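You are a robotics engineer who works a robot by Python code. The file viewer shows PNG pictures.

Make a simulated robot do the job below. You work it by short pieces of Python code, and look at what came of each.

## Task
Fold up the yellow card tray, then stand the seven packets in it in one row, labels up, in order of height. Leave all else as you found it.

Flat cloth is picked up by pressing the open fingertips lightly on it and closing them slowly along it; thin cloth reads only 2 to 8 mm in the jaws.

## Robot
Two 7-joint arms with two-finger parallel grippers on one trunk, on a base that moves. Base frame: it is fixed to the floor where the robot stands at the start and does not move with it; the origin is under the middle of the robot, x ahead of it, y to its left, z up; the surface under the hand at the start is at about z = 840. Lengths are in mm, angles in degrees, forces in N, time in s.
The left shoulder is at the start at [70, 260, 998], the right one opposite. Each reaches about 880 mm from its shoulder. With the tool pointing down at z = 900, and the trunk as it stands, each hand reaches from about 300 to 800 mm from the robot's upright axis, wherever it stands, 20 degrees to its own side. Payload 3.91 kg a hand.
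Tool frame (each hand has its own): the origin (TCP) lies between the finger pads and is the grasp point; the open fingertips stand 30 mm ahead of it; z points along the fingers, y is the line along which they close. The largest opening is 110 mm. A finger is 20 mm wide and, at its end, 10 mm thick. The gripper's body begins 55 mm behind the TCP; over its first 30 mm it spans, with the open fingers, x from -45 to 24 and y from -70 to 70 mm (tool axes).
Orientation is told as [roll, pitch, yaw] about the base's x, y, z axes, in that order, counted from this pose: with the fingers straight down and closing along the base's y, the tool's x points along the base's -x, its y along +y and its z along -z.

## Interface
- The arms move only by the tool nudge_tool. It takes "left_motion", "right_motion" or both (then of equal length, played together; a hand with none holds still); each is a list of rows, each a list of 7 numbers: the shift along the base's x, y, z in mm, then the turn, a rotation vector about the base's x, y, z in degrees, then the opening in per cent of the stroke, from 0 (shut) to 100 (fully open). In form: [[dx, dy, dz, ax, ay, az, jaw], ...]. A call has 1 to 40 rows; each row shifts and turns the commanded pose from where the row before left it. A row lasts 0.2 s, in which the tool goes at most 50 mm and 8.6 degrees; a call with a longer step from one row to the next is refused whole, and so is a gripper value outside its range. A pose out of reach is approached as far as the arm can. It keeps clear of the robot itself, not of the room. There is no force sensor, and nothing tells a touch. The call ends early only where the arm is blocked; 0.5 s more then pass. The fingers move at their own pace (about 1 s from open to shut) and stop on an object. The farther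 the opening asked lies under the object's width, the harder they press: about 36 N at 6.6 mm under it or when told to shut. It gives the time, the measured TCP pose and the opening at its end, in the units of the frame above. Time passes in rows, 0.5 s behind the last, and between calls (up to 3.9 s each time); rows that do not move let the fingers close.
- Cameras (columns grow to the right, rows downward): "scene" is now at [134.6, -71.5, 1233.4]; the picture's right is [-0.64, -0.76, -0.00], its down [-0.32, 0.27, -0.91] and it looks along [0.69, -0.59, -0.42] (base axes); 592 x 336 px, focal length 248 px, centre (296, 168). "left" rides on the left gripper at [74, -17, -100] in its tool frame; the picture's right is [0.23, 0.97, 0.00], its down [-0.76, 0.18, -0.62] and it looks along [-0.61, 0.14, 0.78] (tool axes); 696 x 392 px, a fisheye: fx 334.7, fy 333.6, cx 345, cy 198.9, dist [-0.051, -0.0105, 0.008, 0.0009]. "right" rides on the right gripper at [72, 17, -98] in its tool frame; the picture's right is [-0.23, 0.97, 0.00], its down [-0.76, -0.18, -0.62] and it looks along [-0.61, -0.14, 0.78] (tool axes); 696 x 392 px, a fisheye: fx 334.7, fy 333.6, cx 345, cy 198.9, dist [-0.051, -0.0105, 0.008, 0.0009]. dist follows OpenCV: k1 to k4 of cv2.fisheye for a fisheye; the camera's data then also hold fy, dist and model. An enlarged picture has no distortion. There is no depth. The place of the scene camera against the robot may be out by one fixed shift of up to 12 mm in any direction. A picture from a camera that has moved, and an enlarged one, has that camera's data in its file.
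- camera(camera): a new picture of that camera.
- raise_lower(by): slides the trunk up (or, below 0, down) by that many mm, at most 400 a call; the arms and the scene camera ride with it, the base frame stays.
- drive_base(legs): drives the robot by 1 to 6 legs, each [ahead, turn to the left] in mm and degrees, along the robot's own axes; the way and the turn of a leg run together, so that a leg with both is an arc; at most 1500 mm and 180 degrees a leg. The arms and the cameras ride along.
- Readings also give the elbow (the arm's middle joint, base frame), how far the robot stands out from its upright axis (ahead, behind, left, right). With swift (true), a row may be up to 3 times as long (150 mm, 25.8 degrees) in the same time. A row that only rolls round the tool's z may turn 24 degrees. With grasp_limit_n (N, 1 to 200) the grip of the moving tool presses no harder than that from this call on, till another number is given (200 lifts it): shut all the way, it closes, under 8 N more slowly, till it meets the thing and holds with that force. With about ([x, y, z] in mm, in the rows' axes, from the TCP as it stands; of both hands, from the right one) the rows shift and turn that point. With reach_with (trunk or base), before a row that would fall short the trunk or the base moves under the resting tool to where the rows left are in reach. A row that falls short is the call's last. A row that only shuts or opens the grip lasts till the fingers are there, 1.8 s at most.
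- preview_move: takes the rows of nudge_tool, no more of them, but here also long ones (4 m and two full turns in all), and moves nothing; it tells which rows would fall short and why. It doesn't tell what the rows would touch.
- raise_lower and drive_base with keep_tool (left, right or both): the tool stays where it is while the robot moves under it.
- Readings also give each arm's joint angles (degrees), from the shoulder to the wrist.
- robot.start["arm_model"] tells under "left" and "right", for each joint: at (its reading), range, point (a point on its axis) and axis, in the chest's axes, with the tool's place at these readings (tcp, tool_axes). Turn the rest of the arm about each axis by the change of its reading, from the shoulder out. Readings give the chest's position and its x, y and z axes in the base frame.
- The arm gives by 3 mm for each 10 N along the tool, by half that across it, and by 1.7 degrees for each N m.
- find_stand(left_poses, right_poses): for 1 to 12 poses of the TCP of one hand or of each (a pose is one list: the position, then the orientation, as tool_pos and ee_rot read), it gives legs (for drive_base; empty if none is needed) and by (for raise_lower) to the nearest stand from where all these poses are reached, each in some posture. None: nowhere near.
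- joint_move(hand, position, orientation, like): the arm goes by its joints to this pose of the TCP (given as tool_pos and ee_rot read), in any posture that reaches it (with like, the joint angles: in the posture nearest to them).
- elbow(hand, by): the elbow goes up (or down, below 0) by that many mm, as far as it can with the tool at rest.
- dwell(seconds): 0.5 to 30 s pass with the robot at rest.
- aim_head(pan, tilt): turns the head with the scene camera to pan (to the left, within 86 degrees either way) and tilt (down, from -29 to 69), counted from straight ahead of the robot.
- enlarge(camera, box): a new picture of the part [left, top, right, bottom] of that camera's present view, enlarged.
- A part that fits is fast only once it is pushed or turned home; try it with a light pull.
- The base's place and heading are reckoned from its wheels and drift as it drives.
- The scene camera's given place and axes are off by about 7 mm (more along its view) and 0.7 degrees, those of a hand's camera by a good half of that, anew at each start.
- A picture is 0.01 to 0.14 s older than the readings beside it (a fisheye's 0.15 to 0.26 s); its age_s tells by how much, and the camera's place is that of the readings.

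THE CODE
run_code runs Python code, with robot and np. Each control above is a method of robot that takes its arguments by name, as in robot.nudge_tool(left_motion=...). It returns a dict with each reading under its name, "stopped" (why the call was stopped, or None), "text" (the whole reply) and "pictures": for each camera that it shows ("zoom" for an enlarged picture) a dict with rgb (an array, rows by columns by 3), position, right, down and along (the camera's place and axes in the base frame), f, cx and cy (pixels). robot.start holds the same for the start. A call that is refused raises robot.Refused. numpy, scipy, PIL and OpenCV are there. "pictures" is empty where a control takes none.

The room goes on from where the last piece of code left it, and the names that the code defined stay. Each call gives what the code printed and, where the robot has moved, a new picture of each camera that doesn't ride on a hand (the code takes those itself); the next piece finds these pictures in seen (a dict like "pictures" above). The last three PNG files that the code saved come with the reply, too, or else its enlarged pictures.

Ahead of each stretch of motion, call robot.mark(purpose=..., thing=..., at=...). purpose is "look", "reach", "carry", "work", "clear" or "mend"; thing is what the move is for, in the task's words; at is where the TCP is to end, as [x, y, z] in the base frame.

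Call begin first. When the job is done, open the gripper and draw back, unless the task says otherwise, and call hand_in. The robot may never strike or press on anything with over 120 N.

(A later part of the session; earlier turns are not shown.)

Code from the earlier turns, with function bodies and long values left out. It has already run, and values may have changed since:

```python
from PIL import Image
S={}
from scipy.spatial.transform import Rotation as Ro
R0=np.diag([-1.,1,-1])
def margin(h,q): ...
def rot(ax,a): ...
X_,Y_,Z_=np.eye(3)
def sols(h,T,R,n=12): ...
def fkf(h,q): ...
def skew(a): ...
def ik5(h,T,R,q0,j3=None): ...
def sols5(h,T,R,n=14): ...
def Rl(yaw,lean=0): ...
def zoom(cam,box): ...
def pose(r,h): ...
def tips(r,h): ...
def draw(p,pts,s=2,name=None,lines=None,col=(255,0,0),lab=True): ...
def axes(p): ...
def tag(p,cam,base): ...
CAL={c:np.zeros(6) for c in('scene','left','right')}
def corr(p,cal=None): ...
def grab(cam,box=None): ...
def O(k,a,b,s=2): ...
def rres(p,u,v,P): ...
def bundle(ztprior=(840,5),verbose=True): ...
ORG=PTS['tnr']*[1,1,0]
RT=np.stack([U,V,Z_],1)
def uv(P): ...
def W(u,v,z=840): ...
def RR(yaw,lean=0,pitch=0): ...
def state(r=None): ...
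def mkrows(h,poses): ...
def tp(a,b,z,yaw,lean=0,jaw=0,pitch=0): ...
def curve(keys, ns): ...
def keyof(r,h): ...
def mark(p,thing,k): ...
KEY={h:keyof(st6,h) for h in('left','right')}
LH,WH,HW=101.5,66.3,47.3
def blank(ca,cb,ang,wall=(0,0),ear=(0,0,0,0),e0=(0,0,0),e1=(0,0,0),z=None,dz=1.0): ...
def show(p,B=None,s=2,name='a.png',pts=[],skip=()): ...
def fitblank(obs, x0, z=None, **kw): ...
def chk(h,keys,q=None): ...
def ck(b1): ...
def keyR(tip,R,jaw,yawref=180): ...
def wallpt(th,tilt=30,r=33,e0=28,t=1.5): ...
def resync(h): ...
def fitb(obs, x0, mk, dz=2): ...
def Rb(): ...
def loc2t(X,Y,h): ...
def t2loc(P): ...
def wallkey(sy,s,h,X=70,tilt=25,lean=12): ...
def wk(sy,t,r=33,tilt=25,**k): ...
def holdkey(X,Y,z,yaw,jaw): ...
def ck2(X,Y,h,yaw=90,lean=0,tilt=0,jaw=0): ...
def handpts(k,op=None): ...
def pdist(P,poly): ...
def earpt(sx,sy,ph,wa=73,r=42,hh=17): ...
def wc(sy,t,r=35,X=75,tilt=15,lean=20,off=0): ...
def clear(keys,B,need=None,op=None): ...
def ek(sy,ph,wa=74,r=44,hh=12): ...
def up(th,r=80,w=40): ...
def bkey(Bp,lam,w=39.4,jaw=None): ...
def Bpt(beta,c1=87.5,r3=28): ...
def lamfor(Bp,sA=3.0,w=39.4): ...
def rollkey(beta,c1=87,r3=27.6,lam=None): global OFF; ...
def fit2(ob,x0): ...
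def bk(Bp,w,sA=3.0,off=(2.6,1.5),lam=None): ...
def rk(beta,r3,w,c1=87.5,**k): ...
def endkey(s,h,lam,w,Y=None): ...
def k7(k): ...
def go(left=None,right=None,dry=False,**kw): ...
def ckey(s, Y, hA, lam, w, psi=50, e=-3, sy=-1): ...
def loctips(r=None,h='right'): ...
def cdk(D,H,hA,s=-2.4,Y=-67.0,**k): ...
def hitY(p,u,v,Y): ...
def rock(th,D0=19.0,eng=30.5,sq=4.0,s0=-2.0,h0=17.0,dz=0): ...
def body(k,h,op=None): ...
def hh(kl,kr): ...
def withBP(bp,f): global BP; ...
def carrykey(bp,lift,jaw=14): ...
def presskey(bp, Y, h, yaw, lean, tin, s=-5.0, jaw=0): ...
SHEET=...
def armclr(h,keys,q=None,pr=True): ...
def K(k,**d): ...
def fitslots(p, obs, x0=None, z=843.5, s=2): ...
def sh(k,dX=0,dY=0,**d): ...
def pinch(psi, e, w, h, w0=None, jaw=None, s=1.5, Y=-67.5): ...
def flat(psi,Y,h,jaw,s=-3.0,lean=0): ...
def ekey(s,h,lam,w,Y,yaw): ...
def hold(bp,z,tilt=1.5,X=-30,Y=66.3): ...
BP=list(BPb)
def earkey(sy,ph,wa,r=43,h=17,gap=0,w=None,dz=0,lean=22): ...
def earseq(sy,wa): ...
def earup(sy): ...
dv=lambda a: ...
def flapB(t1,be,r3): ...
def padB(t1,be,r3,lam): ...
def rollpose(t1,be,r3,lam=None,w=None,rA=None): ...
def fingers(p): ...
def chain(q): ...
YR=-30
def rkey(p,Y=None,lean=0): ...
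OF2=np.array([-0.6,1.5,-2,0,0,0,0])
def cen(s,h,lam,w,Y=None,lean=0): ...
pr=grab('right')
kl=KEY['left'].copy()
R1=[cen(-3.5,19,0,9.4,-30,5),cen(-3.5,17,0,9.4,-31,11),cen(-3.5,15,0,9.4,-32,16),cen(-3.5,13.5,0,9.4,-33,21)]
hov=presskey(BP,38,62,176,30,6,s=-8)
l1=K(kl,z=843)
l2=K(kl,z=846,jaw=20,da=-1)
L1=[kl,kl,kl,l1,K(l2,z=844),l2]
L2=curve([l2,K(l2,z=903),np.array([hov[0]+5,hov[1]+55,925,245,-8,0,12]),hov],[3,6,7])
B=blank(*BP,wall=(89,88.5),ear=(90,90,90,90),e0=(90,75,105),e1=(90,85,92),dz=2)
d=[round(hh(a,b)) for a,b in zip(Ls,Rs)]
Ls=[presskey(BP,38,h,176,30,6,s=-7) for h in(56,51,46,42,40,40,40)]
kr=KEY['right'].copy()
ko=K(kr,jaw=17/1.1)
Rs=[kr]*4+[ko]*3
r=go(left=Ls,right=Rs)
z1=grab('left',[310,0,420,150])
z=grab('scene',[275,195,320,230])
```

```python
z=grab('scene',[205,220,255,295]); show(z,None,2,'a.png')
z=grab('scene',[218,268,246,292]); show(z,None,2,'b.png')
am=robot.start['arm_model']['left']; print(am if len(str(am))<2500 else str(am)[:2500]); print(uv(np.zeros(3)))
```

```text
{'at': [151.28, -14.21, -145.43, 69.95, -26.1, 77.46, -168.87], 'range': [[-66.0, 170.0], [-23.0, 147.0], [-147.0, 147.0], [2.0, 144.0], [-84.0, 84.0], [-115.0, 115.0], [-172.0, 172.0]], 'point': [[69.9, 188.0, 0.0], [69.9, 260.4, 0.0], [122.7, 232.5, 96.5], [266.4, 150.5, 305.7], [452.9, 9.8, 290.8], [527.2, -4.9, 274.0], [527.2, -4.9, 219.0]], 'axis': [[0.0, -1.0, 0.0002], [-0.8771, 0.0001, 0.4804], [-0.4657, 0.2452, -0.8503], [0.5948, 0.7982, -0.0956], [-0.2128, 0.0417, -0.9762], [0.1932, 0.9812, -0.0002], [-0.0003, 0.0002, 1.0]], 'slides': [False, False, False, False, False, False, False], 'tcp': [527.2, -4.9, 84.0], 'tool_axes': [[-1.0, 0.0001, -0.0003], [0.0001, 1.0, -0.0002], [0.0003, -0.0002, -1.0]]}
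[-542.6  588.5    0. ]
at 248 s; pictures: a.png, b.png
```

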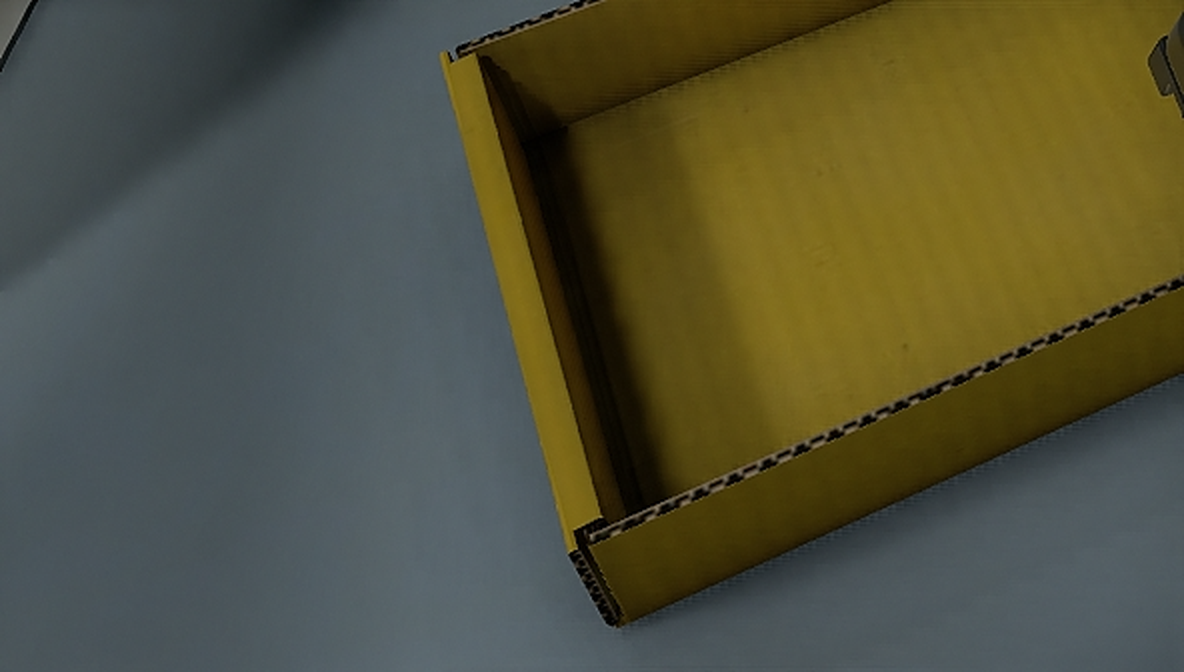

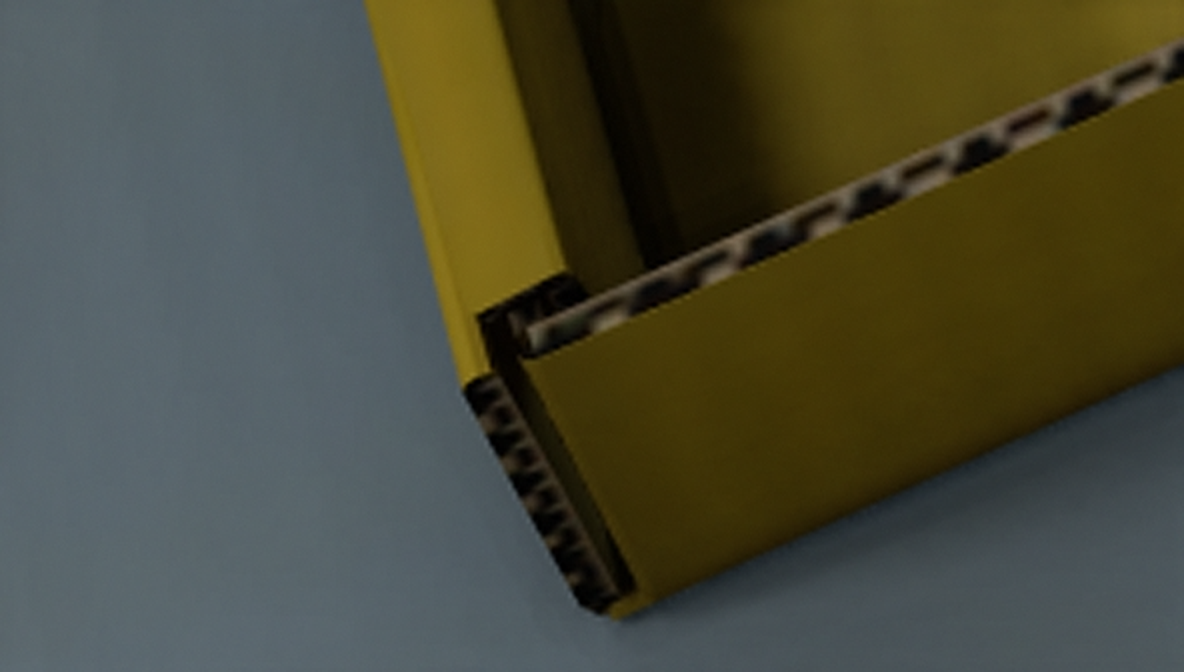

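```python
def standeval(a,b,zc,psi,keys,h='left',pr=False):
    C=W(a,b,zc); A=RT@rot(Z_,psi); q=np.array([100,20,-115,90,-60,10,0.]); out=[]
    for k in keys:
        T,R,_=tp(*k); q,e=ik5(h,A.T@(T-C),A.T@R,q); P=fkf(h,q)[2]
        el,wr,sh_=uv(A@P[3]+C),uv(A@P[5]+C),uv(A@P[1]+C); seg=np.linspace(el,wr,20)
        d=np.linalg.norm(seg[:,None]-SHEET[None],axis=2).min(); out.append((e,margin(h,q).min(),d,q[3]))
        if pr: print(np.round(k[:4]),q.round(),round(e,1),margin(h,q).min().round(),'elbow',el.round(),'sheet',round(d))
    o=np.array(out); return o[:,0].max().round(1),o[:,1].min().round(),o[:,2].min().round(),o[:,3].min().round()
def loadkeys(cb,yaw=90,ca=128):
    return [(350,972,890,yaw,0,0,0),(350,972,1000,yaw,0,0,0),(45,972,925,yaw,0,0,0),(70,850,1040,yaw,0,0,0),(50,700,1040,yaw,0,0,0),(50,500,1040,yaw,0,0,0),(ca+80,cb,990,yaw,0,0,0),(ca+80,cb,870,yaw,0,0,0),(ca-80,cb,925,yaw,0,0,0)]
res=[]
for a in(-330,-380):
    for b in(480,530,580):
        for psi in(-20,-35,-50):
            for zc in(1185,1260):
                res.append((standeval(a,b,zc,psi,loadkeys(235)),a,b,psi,zc))
for x in sorted(res,key=lambda x:(x[0][0],-x[0][1]))[:14]: print([float(v) for v in x[0]],x[1:])
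```

```text
[48.3, 0.0, 65.0, 56.0] (-380, 480, -50, 1185)
[52.0, 0.0, 56.0, 40.0] (-380, 580, -20, 1185)
[58.8, 0.0, 61.0, 52.0] (-380, 480, -50, 1260)
[65.6, 0.0, 57.0, 43.0] (-330, 580, -20, 1185)
[72.8, 0.0, 63.0, 72.0] (-330, 480, -50, 1185)
[78.2, 0.0, 42.0, 68.0] (-380, 530, -50, 1185)
[78.4, 0.0, 58.0, 67.0] (-330, 480, -50, 1260)
[85.4, 0.0, 40.0, 61.0] (-380, 530, -50, 1260)
[86.9, -4.0, 78.0, 35.0] (-380, 530, -20, 1185)
[97.3, 0.0, 40.0, 81.0] (-330, 530, -50, 1185)
[100.3, 0.0, 39.0, 77.0] (-330, 530, -50, 1260)
[104.4, 0.0, 77.0, 45.0] (-330, 530, -20, 1185)
[109.3, 0.0, 20.0, 77.0] (-380, 580, -50, 1185)
[111.7, -4.0, 100.0, 24.0] (-380, 480, -20, 1185)
at 248 s; pictures: none, as the robot has not moved
```

```python
def ikm(h,T,R,q):
    best=None
    for q0 in(q,np.array([100,20,-115,90,-60,10,0.]),np.array([90,60,-90,110,-50,20,0.]),np.array([100,-10,-115,60,-60,20,0.])):
        s,e=ik5(h,T,R,q0)
        if best is None or e<best[1]-0.3: best=(s,e)
        if e<0.3: break
    return best
def standeval(a,b,zc,psi,keys,h='left',pr=False):
    C=W(a,b,zc); A=RT@rot(Z_,psi); q=np.array([100,20,-115,90,-60,10,0.]); out=[]
    for k in keys:
        T,R,_=tp(*k); q,e=ikm(h,A.T@(T-C),A.T@R,q); P=fkf(h,q)[2]
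        el,wr,sh_=uv(A@P[3]+C),uv(A@P[5]+C),uv(A@P[1]+C); seg=np.linspace(el,wr,20)
        d=np.linalg.norm(seg[:,None]-SHEET[None],axis=2).min(); out.append((e,margin(h,q)[:6].min(),d,q[3]))
        if pr: print(np.round(k[:4]),q.round(),round(e,1),margin(h,q).min().round(),'elbow',el.round(),'sh',sh_.round(),'sheet',round(d))
    o=np.array(out); return o[:,0].max().round(1),o[:,1].min().round(),o[:,2].min().round(),o[:,3].min().round()
for s in((-380,480,1185,-50),(-380,530,1185,-35),(-380,480,1185,-35)):
    print(s); standeval(*s,loadkeys(235),pr=True)
```

```text
(-380, 480, 1185, -50)
[350 972 890  90] [  22.  107.  -79.   56.  -47.   43. -162.] 0.0 10.0 elbow [ 132.  851. 1263.] sh [-136.  594. 1185.] sheet 129
[ 350  972 1000   90] [   9.  118.  -72.   58.  -46.   54. -161.] 0.0 11.0 elbow [ 122.  828. 1336.] sh [-136.  594. 1185.] sheet 194
[ 45 972 925  90] [  -6.  124. -132.  115.   41.   16. -146.] 0.0 15.0 elbow [ 113.  804. 1380.] sh [-136.  594. 1185.] sheet 222
[  70  850 1040   90] [ -40.  140. -128.  133.   64.   26. -142.] 0.0 7.0 elbow [ 169.  638. 1407.] sh [-136.  594. 1185.] sheet 223
[  50  700 1040   90] [  38.  147.  -51.  144.  -54.   35. -109.] 41.4 0.0 elbow [ -72.  870. 1437.] sh [-136.  594. 1185.] sheet 200
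[  50  500 1040   90] [ -9. 147.   4. 144. -35.  33. -57.] 42.7 0.0 elbow [  72.  665. 1495.] sh [-136.  594. 1185.] sheet 201
[208 235 990  90] [-66. 147.  67.  91. -80.  20. -75.] 0.2 0.0 elbow [ 203.  474. 1309.] sh [-136.  594. 1185.] sheet 150
[208 235 870  90] [ 104.   32. -121.   91.  -67.   11.  -72.] 0.0 17.0 elbow [ 213.  457. 1251.] sh [-136.  594. 1185.] sheet 67
[ 48 235 925  90] [ 114.   23. -118.  118.  -64.   11.  -38.] 0.0 20.0 elbow [ 172.  414. 1316.] sh [-136.  594. 1185.] sheet 176
(-380, 530, 1185, -35)
[350 972 890  90] [ 117.   79. -131.   52.  -82.   13. -172.] 0.0 -0.0 elbow [ 115.  949. 1211.] sh [-173.  703. 1185.] sheet 157
[ 350  972 1000   90] [ -25.  123.  -21.   67.  -52.   46. -151.] 0.0 21.0 elbow [ 102.  906. 1350.] sh [-173.  703. 1185.] sheet 214
[ 45 972 925  90] [  48.  133.  -79.  131.  -56.    7. -142.] 0.0 13.0 elbow [-142. 1045. 1347.] sh [-173.  703. 1185.] sheet 236
[  70  850 1040   90] [  34.  134.  -35.  143.  -64.   26. -112.] 0.0 1.0 elbow [-107. 1003. 1408.] sh [-173.  703. 1185.] sheet 223
[  50  700 1040   90] [ -2. 147. -10. 144. -34.  31. -82.] 32.2 0.0 elbow [ -18.  851. 1498.] sh [-173.  703. 1185.] sheet 206
[  50  500 1040   90] [-46. 145.  68. 139. -66.  26. -42.] 0.0 2.0 elbow [ 137.  719. 1403.] sh [-173.  703. 1185.] sheet 235
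[208 235 990  90] [ 113.   -4. -130.   54.  -68.   42.  -87.] 0.0 16.0 elbow [  88.  458. 1311.] sh [-173.  703. 1185.] sheet 158
[208 235 870  90] [  98.   -3. -124.   51.  -67.   28.  -88.] 0.0 17.0 elbow [ 109.  452. 1223.] sh [-173.  703. 1185.] sheet 82
[ 48 235 925  90] [ 110.   -3. -116.   88.  -63.   21.  -54.] 0.0 20.0 elbow [  92.  459. 1303.] sh [-173.  703. 1185.] sheet 195
(-380, 480, 1185, -35)
[350 972 890  90] [ 111.   76. -132.   36.  -81.   20.  175.] 0.0 -3.0 elbow [ 128.  884. 1206.] sh [-173.  653. 1185.] sheet 123
[ 350  972 1000   90] [ -28.  121.  -27.   58.  -48.   53. -156.] 0.0 16.0 elbow [ 108.  859. 1335.] sh [-173.  653. 1185.] sheet 200
[ 45 972 925  90] [  49.  135.  -84.  122.  -54.   11. -153.] 0.0 12.0 elbow [-155.  996. 1348.] sh [-173.  653. 1185.] sheet 236
[  70  850 1040   90] [  40.  136.  -45.  137.  -67.   26. -125.] 0.0 7.0 elbow [-136.  966. 1397.] sh [-173.  653. 1185.] sheet 223
[  50  700 1040   90] [  6. 147. -24. 144. -34.  30. -95.] 29.0 0.0 elbow [ -53.  834. 1497.] sh [-173.  653. 1185.] sheet 209
[  50  500 1040   90] [ 156.   28. -147.  144.  -39.   23.  -48.] 1.2 0.0 elbow [  55.  694. 1486.] sh [-173.  653. 1185.] sheet 234
[208 235 990  90] [ 115.    6. -126.   71.  -67.   34.  -81.] 0.0 17.0 elbow [ 122.  465. 1332.] sh [-173.  653. 1185.] sheet 160
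[208 235 870  90] [ 101.    7. -121.   68.  -66.   21.  -82.] 0.0 18.0 elbow [ 147.  457. 1241.] sh [-173.  653. 1185.] sheet 76
[ 48 235 925  90] [ 112.    4. -116.  100.  -62.   17.  -49.] 0.0 22.0 elbow [ 118.  446. 1313.] sh [-173.  653. 1185.] sheet 190
at 248 s; pictures: none, as the robot has not moved
```

```python
def loadkeys(cb,yaw=270,ca=128):
    return [(350,972,890,yaw,0,0,0),(350,972,990,yaw,0,0,0),(45,972,925,yaw,0,0,0),(80,850,1050,yaw,0,0,0),(85,700,1050,yaw,0,0,0),(85,550,1050,yaw,0,0,0),(ca+80,cb,990,yaw,0,0,0),(ca+80,cb,870,yaw,0,0,0),(ca-80,cb,925,yaw,0,0,0)]
import time; t0=time.time(); res=[]
for a in(-380,-430):
    for b in(470,520):
        for psi in(-25,-35,-45):
            for zc in(1280,1360):
                res.append((standeval(a,b,zc,psi,loadkeys(235)),a,b,psi,zc))
for x in sorted(res,key=lambda x:(x[0][0],-x[0][1]))[:14]: print([float(v) for v in x[0]],x[1:])
print(time.time()-t0)
```

```text
[0.0, 3.0, 101.0, 19.0] (-430, 520, -45, 1360)
[0.0, 1.0, 97.0, 22.0] (-380, 470, -25, 1280)
[0.0, 0.0, 79.0, 13.0] (-430, 470, -45, 1280)
[0.0, 0.0, 88.0, 21.0] (-430, 520, -45, 1280)
[0.1, 0.0, 108.0, 16.0] (-380, 470, -25, 1360)
[0.3, 0.0, 89.0, 22.0] (-380, 470, -35, 1360)
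[1.5, 0.0, 106.0, 18.0] (-430, 520, -35, 1280)
[4.1, 0.0, 104.0, 24.0] (-380, 520, -35, 1360)
[7.2, 0.0, 99.0, 24.0] (-380, 520, -25, 1280)
[9.3, 3.0, 91.0, 5.0] (-430, 470, -45, 1360)
[10.2, 0.0, 80.0, 29.0] (-380, 470, -35, 1280)
[11.1, 0.0, 100.0, 2.0] (-430, 470, -35, 1360)
[11.7, 0.0, 104.0, 14.0] (-430, 520, -35, 1360)
[13.7, 0.0, 72.0, 2.0] (-430, 470, -35, 1280)
34.08128571510315
at 248 s; pictures: none, as the robot has not moved
```

```python
for s in((-430,520,1360,-45),(-400,500,1340,-35),(-400,540,1400,-40)):
    print(s); standeval(*s,loadkeys(235),pr=True)
```

```text
(-430, 520, 1360, -45)
[350 972 890 270] [  50.   70. -124.   19.  -30.   54.   31.] 0.0 17.0 elbow [ 124.  825. 1249.] sh [-196.  655. 1360.] sheet 113
[350 972 990 270] [  78.   75. -128.   20.  -64.   44.   -1.] 0.0 18.0 elbow [ 137.  830. 1316.] sh [-196.  655. 1360.] sheet 183
[ 45 972 925 270] [  54.  118. -123.  109.  -23.   -1.   29.] 0.0 24.0 elbow [ -46.  995. 1437.] sh [-196.  655. 1360.] sheet 236
[  80  850 1050  270] [ 41. 124. -81. 130. -48.  -1.  53.] 0.0 14.0 elbow [ -45.  972. 1504.] sh [-196.  655. 1360.] sheet 224
[  85  700 1050  270] [-11. 120. -30. 141. -40.  -9.  86.] 0.0 3.0 elbow [  83.  849. 1527.] sh [-196.  655. 1360.] sheet 218
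[  85  550 1050  270] [-48. 130.  21. 138. -48.  -6. 114.] 0.0 6.0 elbow [ 150.  711. 1504.] sh [-196.  655. 1360.] sheet 218
[208 235 990 270] [  93.   16. -120.   56.  -67.   18.   89.] 0.0 17.0 elbow [ 121.  446. 1362.] sh [-196.  655. 1360.] sheet 166
[208 235 870 270] [  76.    8. -114.   31.  -64.   14.   74.] 0.0 20.0 elbow [  79.  415. 1256.] sh [-196.  655. 1360.] sheet 101
[ 48 235 925 270] [  87.   14. -116.   84.  -64.   -0.  116.] 0.0 20.0 elbow [ 111.  435. 1326.] sh [-196.  655. 1360.] sheet 196
(-400, 500, 1340, -35)
[350 972 890 270] [  68.   63. -124.   22.  -52.   43.   12.] 0.0 20.0 elbow [ 135.  842. 1251.] sh [-193.  673. 1340.] sheet 120
[350 972 990 270] [  91.   70. -124.   30.  -72.   28.    1.] 0.0 12.0 elbow [ 130.  871. 1326.] sh [-193.  673. 1340.] sheet 196
[ 45 972 925 270] [  33.  113. -100.  114.  -24.   -3.   32.] 0.0 30.0 elbow [ -43. 1008. 1436.] sh [-193.  673. 1340.] sheet 236
[  80  850 1050  270] [ 24. 120. -59. 134. -50.   0.  58.] 0.0 10.0 elbow [ -41.  984. 1497.] sh [-193.  673. 1340.] sheet 224
[  85  700 1050  270] [-26. 124.  -6. 143. -45.  -6.  92.] 0.0 1.0 elbow [  85.  864. 1514.] sh [-193.  673. 1340.] sheet 218
[  85  550 1050  270] [-55. 138.  37. 138. -53.  -2. 118.] 0.0 6.0 elbow [ 153.  725. 1487.] sh [-193.  673. 1340.] sheet 218
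[208 235 990 270] [  95.    2. -122.   53.  -67.   22.   89.] 0.0 17.0 elbow [ 111.  446. 1355.] sh [-193.  673. 1340.] sheet 165
[208 235 870 270] [  78.   -5. -121.   28.  -64.   20.   76.] 0.0 18.0 elbow [  70.  416. 1248.] sh [-193.  673. 1340.] sheet 102
[ 48 235 925 270] [  89.    1. -116.   82.  -64.    3.  117.] 0.0 20.0 elbow [ 105.  440. 1322.] sh [-193.  673. 1340.] sheet 197
(-400, 540, 1400, -40)
[350 972 890 270] [  53.   66. -108.   25.  -46.   36.   17.] 0.0 23.0 elbow [ 141.  862. 1283.] sh [-179.  695. 1400.] sheet 140
[350 972 990 270] [  74.   79. -106.   43.  -65.   20.    9.] 0.0 19.0 elbow [ 128.  914. 1364.] sh [-179.  695. 1400.] sheet 215
[ 45 972 925 270] [ -5. 103. -88. 112.   3.  -9.  40.] 0.0 32.0 elbow [  67.  978. 1455.] sh [-179.  695. 1400.] sheet 236
[  80  850 1050  270] [ 18. 115. -68. 135. -39. -11.  60.] 0.0 9.0 elbow [  26.  987. 1530.] sh [-179.  695. 1400.] sheet 224
[  85  700 1050  270] [ 104.   81. -123.  143.  -77.  -14.  100.] 0.0 1.0 elbow [ 125.  922. 1405.] sh [-179.  695. 1400.] sheet 218
[  85  550 1050  270] [ 102.   50. -122.  135.  -68.  -11.  121.] 0.0 9.0 elbow [ 197.  734. 1438.] sh [-179.  695. 1400.] sheet 218
[208 235 990 270] [  86.    1. -120.   39.  -67.   20.   83.] 0.0 17.0 elbow [  97.  437. 1358.] sh [-179.  695. 1400.] sheet 166
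[208 235 870 270] [  71.   -9. -147.   18.  -45.   39.   94.] 4.7 0.0 elbow [  37.  418. 1256.] sh [-179.  695. 1400.] sheet 106
[ 48 235 925 270] [  80.    1. -114.   70.  -64.   -1.  110.] 0.0 20.0 elbow [  93.  441. 1324.] sh [-179.  695. 1400.] sheet 201
at 248 s; pictures: none, as the robot has not moved
```

```python
kl=KEY['left'].copy(); park=np.array([55,300,1000,290,0,28,0.])
Ls=[K(kl,dz=7)]+curve([K(kl,dz=7),K(kl,dz=42,da=5,db=12),np.array([150,190,975,250,-6,14,10]),park],[2,6,6])
print([round(hh(a,KEY['right'])) for a in Ls]); armclr('left',Ls[4::3]); chk('left',[park])
BPc=[122,222,90.]
def endhold(bp,dz=0,w=4): return withBP(bp,lambda:cen(-4.2,13.5+dz,0,w,-33,21))
ks=[endhold(np.array(BP)+(np.array(BPc)-BP)*u) for u in(0,.33,.66,1)]; chk('right',ks); print(hh(park,ks[-1]))
mark('clear','yellow card tray',Ls[-1])
r=go(left=Ls); state()
z=grab('scene',[205,185,345,295]); S['z65']=z; show(z,None,2,'a.png')
z=grab('scene',[275,195,320,230]); show(z,None,2,'b.png')
pr=grab('right'); Image.fromarray(pr['rgb']).resize((1392,784),Image.LANCZOS).save('c.png')
```

```text
[23, 29, 38, 47, 55, 73, 91, 112, 131, 147, 163, 175, 188, 202, 218]
forearm axis to sheet, hand to sheet, ik err, margin: [(167, 174, np.float64(0.0), 24), (170, 79, np.float64(0.0), 23), (175, 70, np.float64(0.0), 21), (201, 76, np.float64(0.0), 10)]
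  l [55, 300, 1000, 290, 0, 28, 0] q [131, 36, -118, 140, -64, 19, 119] e 0.0 m 4.0 elbow [  -0.  520. 1378.] wrist [  55.  300. 1220.]
  r [133, 6, 854, 207, 9, 4, -19] q [102, 7, -117, 125, -62, -25, 0] e 0.0 m 19.0 elbow [ 132. -221. 1245.] wrist [  61.  -27. 1059.]
  r [169, 55, 854, 228, 16, 4, -14] q [96, 10, -109, 112, -59, -18, -37] e 0.0 m 25.0 elbow [ 135. -239. 1209.] wrist [ 115.   -2. 1059.]
  r [199, 117, 854, 249, 20, 4, -8] q [92, 5, -104, 95, -57, -7, -69] e 0.0 m 27.0 elbow [ 137. -207. 1186.] wrist [ 170.   44. 1059.]
  r [219, 190, 854, 270, 21, 4, 0] q [90, -6, -102, 71, -58, 8, -99] e 0.0 m 17.0 elbow [ 130. -130. 1175.] wrist [ 219.  112. 1059.]
126.66819107967332
left: tip [ 54.2 299.9 998.8] yaw/pitch/lean [-69.8  -0.2  -0.6] err [-1.   0.2 -1.2] rerr [-0.6 -0.2  0.2] open 31.2 q [126, 39, -110, 141, -71, 20, 120] elbow [  10.  528. 1352.]
right: tip [134.7   3.3 854.5] yaw/pitch/lean [-153.5  -18.7    9.4] err [ 1.8 -2.5  1. ] rerr [0.2 0.3 0. ] open 17.0 q [110, 3, -128, 126, -49, -23, 1] elbow [ 124. -198. 1291.]
t 252.1 chest [-313.1   51.1 1178.6] stopped None
at 252 s; pictures: scene, a.png, b.png, c.png
```

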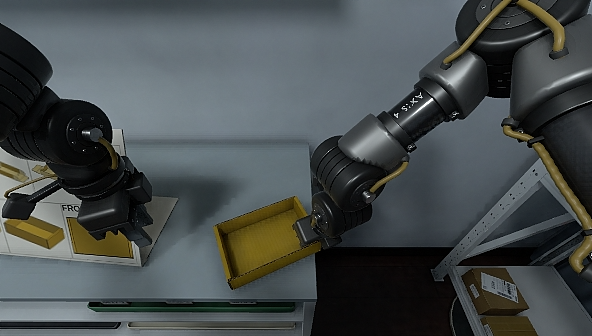

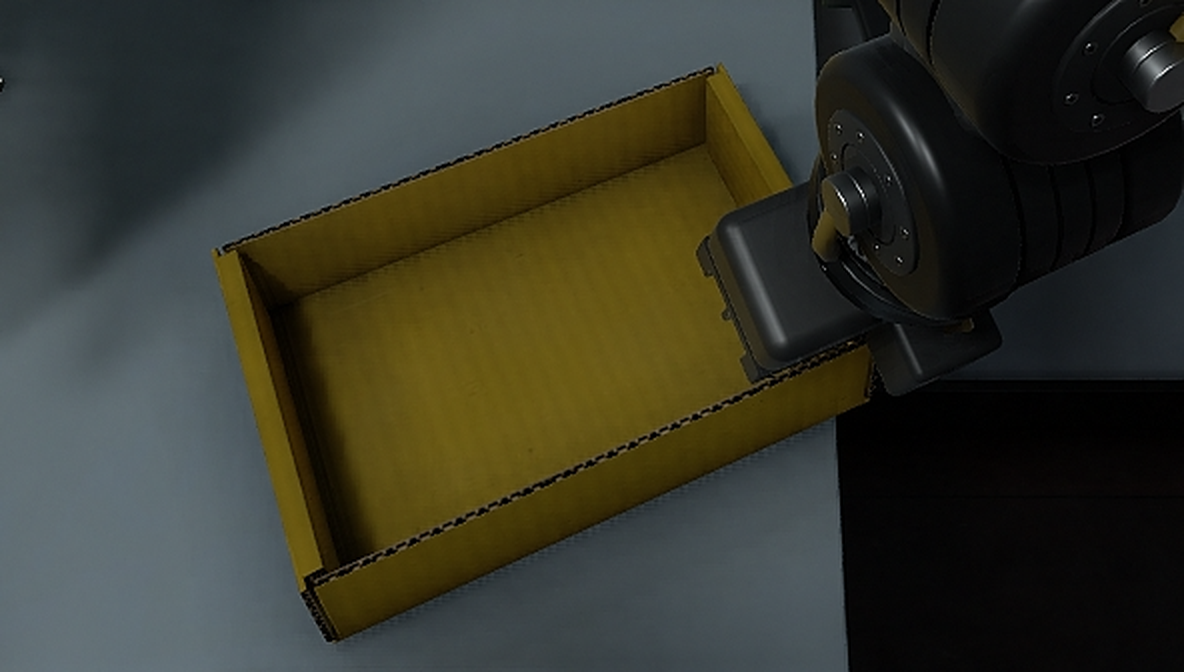

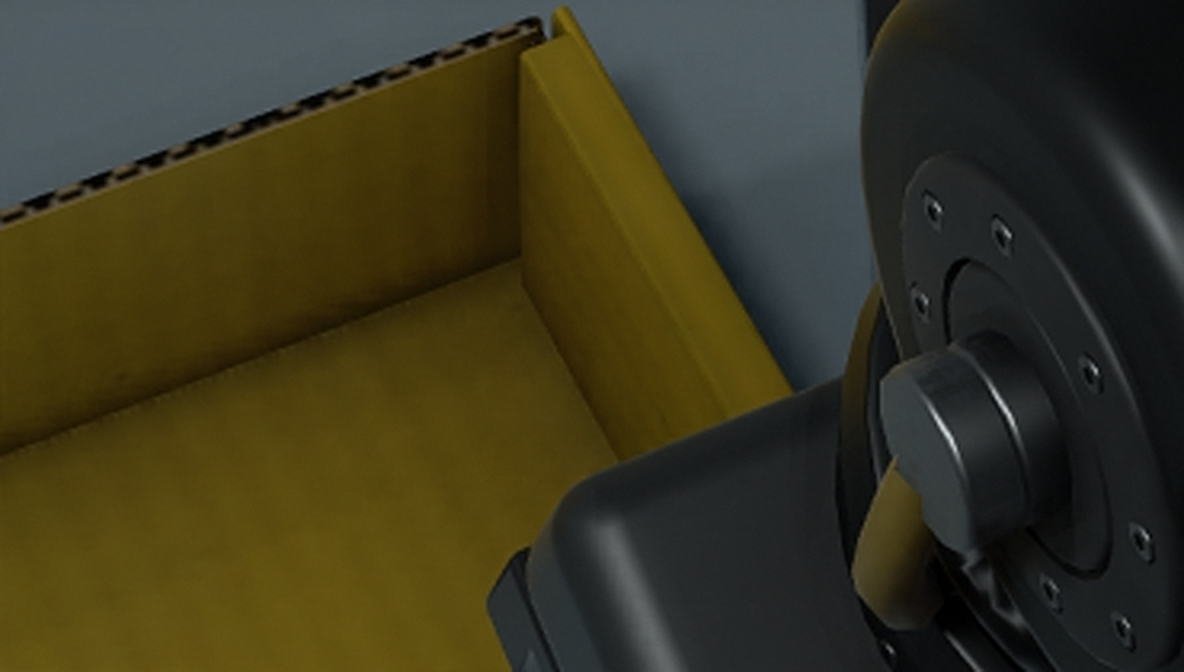

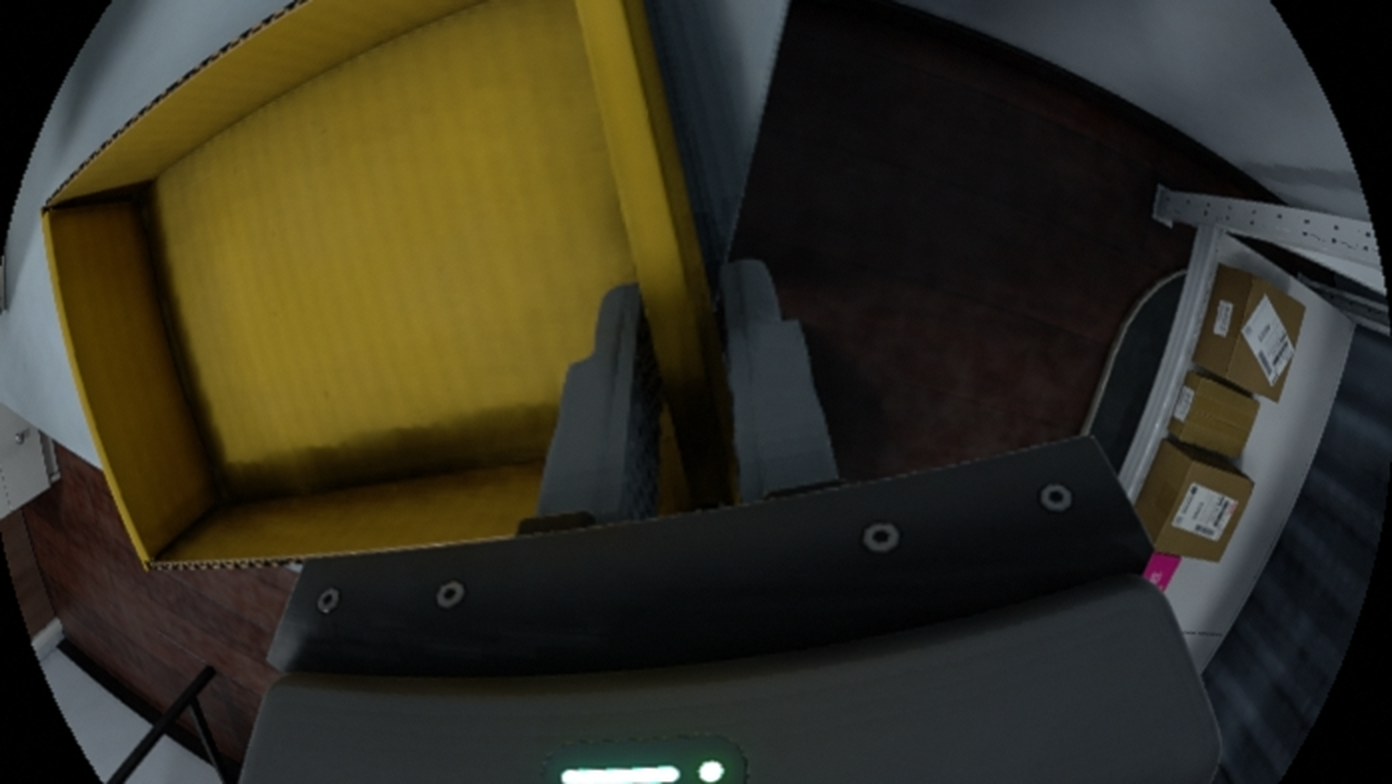

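```python
BP1=list(BP); n=12; x=np.linspace(0,1,n+1)[1:]; f=0.5*(1-np.cos(np.pi*x))/2+0.5*x
k0=endhold(BP1,0,6.8)
Rs=[k0,k0]+[endhold(np.array(BP1)+(np.array(BPc)-BP1)*u,1.5*min(1,u*6,(1-u)*6)+0.5,6.8) for u in f]
mark('carry','yellow card tray',Rs[-1])
r=go(right=Rs); BP=list(BPc); state()
ko=cen(-4.2,14,0,24,-33,21); ku=cen(-4.2,72,0,24,-55,21); rpark=np.array([70,-50,960,235,8,22,0.])
Rs=[ko,ko]+curve([ko,ku,rpark],[3,7])
B=blank(*BP,wall=(89,89),ear=(90,90,90,90),e0=(90,90,88),e1=(90,88,90),dz=2); clear(Rs[1:],B,need=4)
mark('clear','yellow card tray',Rs[-1])
r=go(right=Rs); state()
z=grab('scene',[130,180,290,300]); S['z66']=z; show(z,B,2,'a.png')
pl=grab('left'); S['l66']=pl; show(pl,B,2,'b.png')
```

```text
left: tip [ 54.2 300.7 999.5] yaw/pitch/lean [-69.8  -0.   -0.4] err [-0.8  0.9 -0.5] rerr [-0.4 -0.   0.2] open 31.2 q [126, 39, -110, 141, -71, 20, 120] elbow [   7.  533. 1351.]
right: tip [220.1 189.  856.7] yaw/pitch/lean [-90.    0.3  20.7] err [ 1.5 -1.3  2.8] rerr [-0.3  0.3  0.1] open 9.0 q [103, -10, -125, 77, -34, 19, -83] elbow [ 121. -110. 1240.]
t 255.9 chest [-314.7   51.1 1176.1] stopped None
end00:7 end00:7 end00:8 end01:18 end00:29 end00:46 wall0:66 wall0:91 table:110 table:117 table:126
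left: tip [ 54.2 300.9 999.3] yaw/pitch/lean [-69.8  -0.   -0.4] err [-0.9  1.1 -0.7] rerr [-0.4 -0.   0.2] open 31.2 q [126, 39, -110, 141, -71, 20, 120] elbow [   9.  531. 1349.]
right: tip [ 71.3 -52.4 960.7] yaw/pitch/lean [-125.     0.1    7.8] err [ 1.4 -2.3  0.7] rerr [-0.2  0.1 -0. ] open 24.1 q [124, 19, -118, 133, -49, 10, -32] elbow [  74. -300. 1373.]
t 260.2 chest [-313.4   51.2 1177.7] stopped None
at 260 s; pictures: scene, a.png, b.png
```

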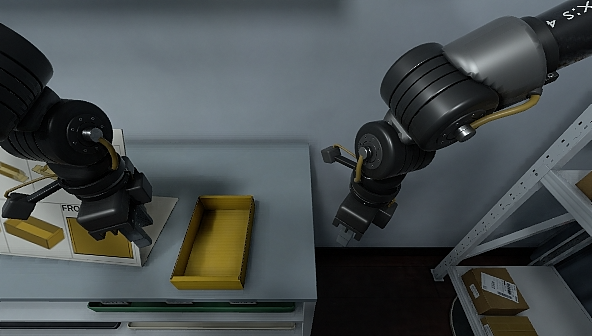

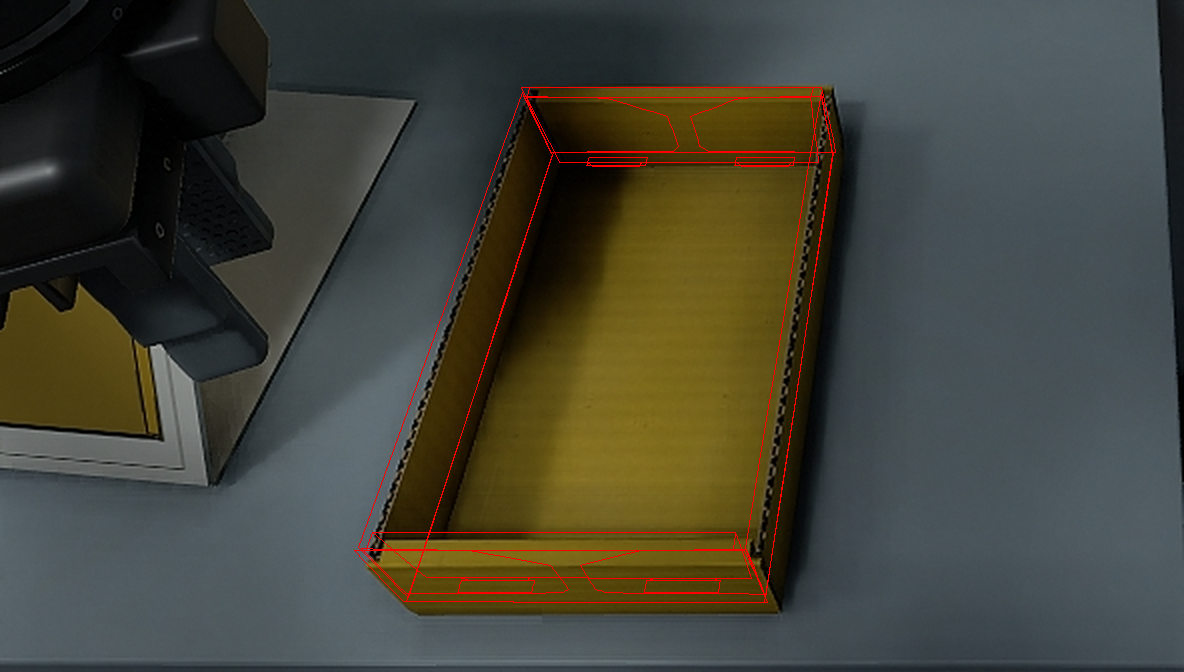

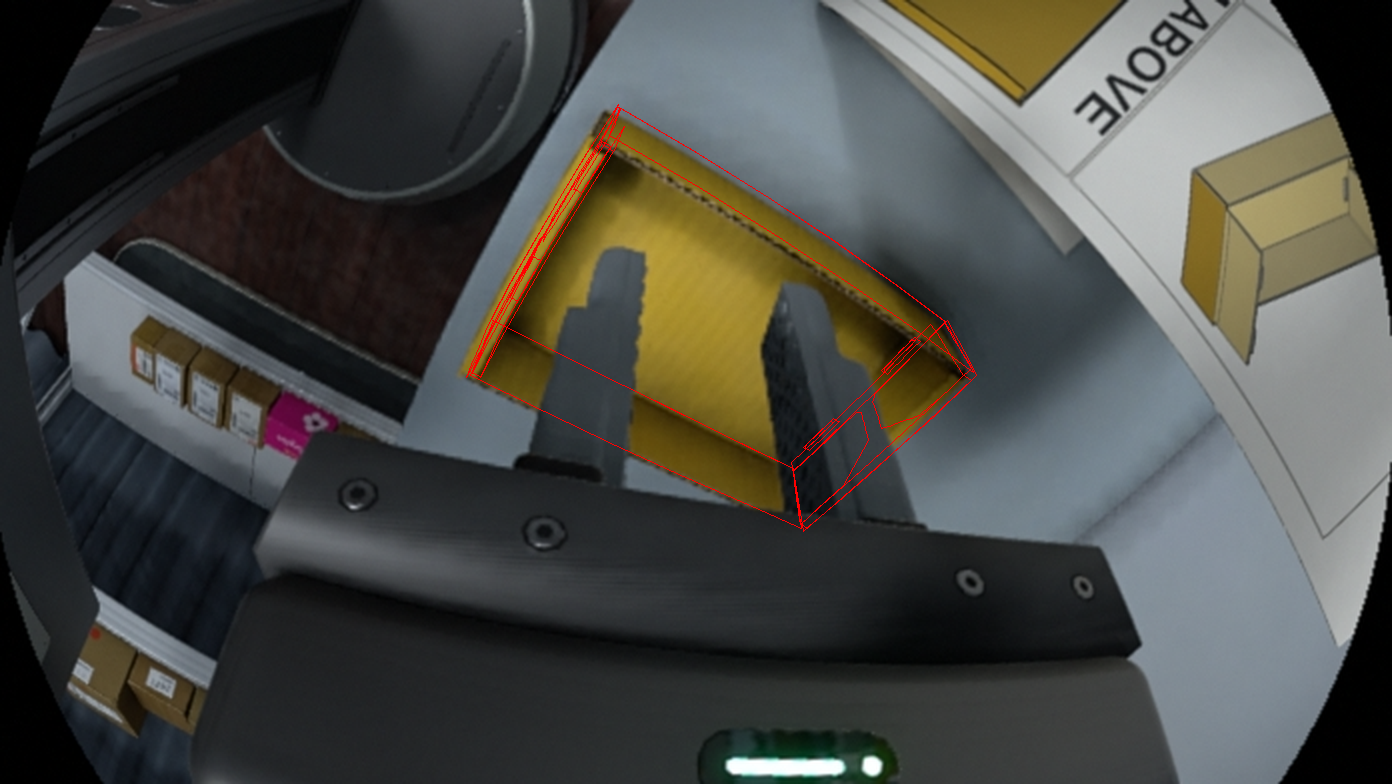

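```python
def loadkeys(cb=218,yaw=270,ca=120):
    return [(350,972,905,yaw,0,0,0),(350,972,1036,yaw,0,0,0),(45,972,935,yaw,0,0,0),(60,972,1040,yaw,0,0,0),(100,830,1060,yaw,0,0,10),(100,690,1060,yaw,0,0,15),(100,530,1060,yaw,0,0,10),(ca+80,cb,1060,yaw,0,0,0),(ca+80,cb,935,yaw,0,0,0),(ca-70,cb,875,yaw,0,0,0)]
res=[]
for a in(-360,-400):
    for b in(490,530,570):
        for psi in(-30,-40):
            for zc in(1280,1340):
                res.append((standeval(a,b,zc,psi,loadkeys()),a,b,psi,zc))
for x in sorted(res,key=lambda x:(x[0][0],-x[0][1]))[:10]: print([float(v) for v in x[0]],x[1:])
poses=[]
for k in loadkeys():
    T,R,_=tp(*k); poses.append([*map(float,T),*map(float,Ro.from_matrix(R@R0.T).as_euler('xyz',degrees=True))])
print(robot.find_stand(left_poses=poses)['text'])
```

```text
[0.0, 11.0, 125.0, 26.0] (-400, 490, -40, 1280)
[0.0, 9.0, 136.0, 42.0] (-400, 530, -40, 1280)
[0.0, 6.0, 123.0, 19.0] (-400, 490, -30, 1340)
[0.0, 6.0, 140.0, 30.0] (-400, 570, -40, 1280)
[0.0, 5.0, 139.0, 40.0] (-360, 490, -30, 1340)
[0.0, 5.0, 135.0, 48.0] (-360, 490, -40, 1340)
[0.0, 4.0, 136.0, 55.0] (-360, 530, -40, 1340)
[0.0, 4.0, 139.0, 34.0] (-360, 570, -40, 1340)
[0.0, 4.0, 128.0, 23.0] (-400, 490, -40, 1340)
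[0.0, 3.0, 132.0, 50.0] (-360, 490, -40, 1280)
legs: [[0.0, -90.0], [-375.0, 0.0], [0.0, 60.0]]
by: 0.0
at 260 s; pictures: scene
```

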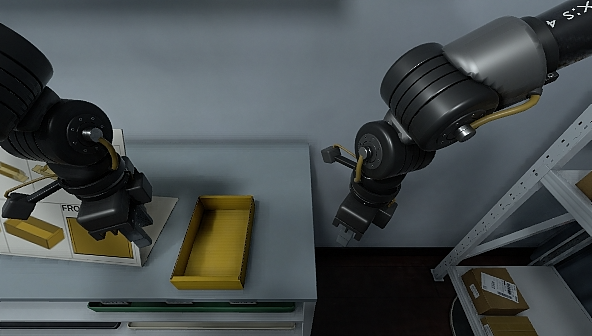

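```python
standeval(-400,510,1270,-38,loadkeys(),pr=True)
robot.mark(purpose='reach',thing='packets: stand between them and the tray',at=[float(x) for x in W(44,479,1120)])
r=robot.drive_base(legs=[[-70,-10],[-30,-80.8],[-433,0],[0,52]]); LAST=r
print(r['stopped'],r['robot x, y, heading'],uv(r['chest position']))
if not r['stopped']:
    r=robot.raise_lower(by=90); LAST=r
    r=robot.aim_head(pan=62,tilt=38); LAST=r
for h in('left','right'): j=KEY[h][5]; KEY[h][3]-=38; resync(h); KEY[h][5]=j
state()
```

```text
[350 972 905 270] [  88.   76. -118.   35.  -71.   24.   -1.] 0.0 13.0 elbow [ 129.  886. 1252.] sh [-185.  672. 1270.] sheet 143
[ 350  972 1036  270] [-30. 116. -22.  57. -51.  46.  25.] 0.0 31.0 elbow [ 109.  881. 1388.] sh [-185.  672. 1270.] sheet 238
[ 45 972 935 270] [ 16. 125. -93. 121. -13.   3.  35.] 0.0 22.0 elbow [ -27.  963. 1456.] sh [-185.  672. 1270.] sheet 240
[  60  972 1040  270] [ 48. 136. -77. 122. -59.  15.  32.] 0.0 11.0 elbow [-152. 1009. 1441.] sh [-185.  672. 1270.] sheet 277
[ 100  830 1060  270] [ 18. 126. -42. 128. -59.  24.  60.] 0.0 16.0 elbow [ -24.  949. 1474.] sh [-185.  672. 1270.] sheet 195
[ 100  690 1060  270] [-12. 123.  -2. 132. -58.  29.  87.] 0.0 12.0 elbow [  68.  878. 1464.] sh [-185.  672. 1270.] sheet 183
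[ 100  530 1060  270] [-44. 133.  40. 130. -58.  24. 112.] 0.0 14.0 elbow [ 139.  753. 1451.] sh [-185.  672. 1270.] sheet 194
[ 200  218 1060  270] [ 111.    2. -129.   59.  -68.   38.   94.] 0.0 16.0 elbow [  92.  442. 1391.] sh [-185.  672. 1270.] sheet 228
[200 218 935 270] [  97.    3. -122.   54.  -67.   24.   92.] 0.0 17.0 elbow [ 110.  434. 1297.] sh [-185.  672. 1270.] sheet 136
[ 50 218 875 270] [  92.    2. -117.   81.  -64.    6.  118.] 0.0 20.0 elbow [ 104.  426. 1270.] sh [-185.  672. 1270.] sheet 173
None [119.6, -111.6, -57.3] [-395.   517.6 1178.7]
left: tip [  49.1  478.3 1087.4] yaw/pitch/lean [-109.3    0.3    0. ] err [0. 0. 0.] rerr [0. 0. 0.] open 31.2 q [126, 39, -110, 140, -71, 20, 119] elbow [ 162.  684. 1438.]
right: tip [-161.6  195.6 1051.3] yaw/pitch/lean [-164.    -4.6    6.3] err [0. 0. 0.] rerr [0. 0. 0.] open 24.1 q [124, 19, -118, 133, -49, 10, -33] elbow [-315.    1. 1465.]
t 272.9 chest [-393.5  519.1 1267.5] stopped None
at 273 s; pictures: scene
```

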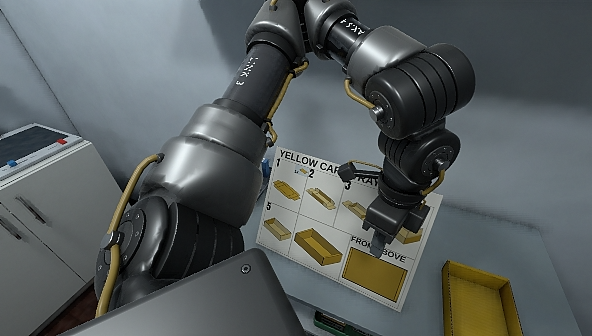

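```python
TBL=np.array([W(a,b,840.6) for a,b in((0,0),(493,0),(493,1180),(0,1180))]); SH=np.array([W(*p) for p in((66,383,841),(225,365,1103),(225,815,1103),(66,815,841))])
def BB(): 
    B=blank(*BP,wall=(89,89),ear=(90,90,90,90),e0=(90,90,88),e1=(90,88,90),dz=2); B={k:v for k,v in B.items() if not k.startswith(('ear','slot','tab'))}
    return B
def ext(): 
    B=BB(); B['tbl']=np.vstack([np.linspace(TBL[i],TBL[(i+1)%4],8)[:-1] for i in range(4)]); B['sh']=SH; return B
ps=grab('scene'); z=grab('scene',[380,190,592,336]); pl=grab('left'); S['z70']=z; S['l70']=pl; S['s70']=ps
show(z,ext(),2,'a.png'); show(pl,ext(),2,'b.png'); show(ps,ext(),2,'c.png')
print(ORG,CAL)
```

```text
[ 328.9 -729.8    0. ] {'scene': array([15.1, -3.7, -0.6, -0.2,  0.2,  0.6]), 'left': array([-3.4, -0.7, -4.2, -0.2,  0.4,  0.2]), 'right': array([-1.4, -0.8, -8. ,  0.4,  0.2,  0.1])}
at 273 s; pictures: a.png, b.png, c.png
```

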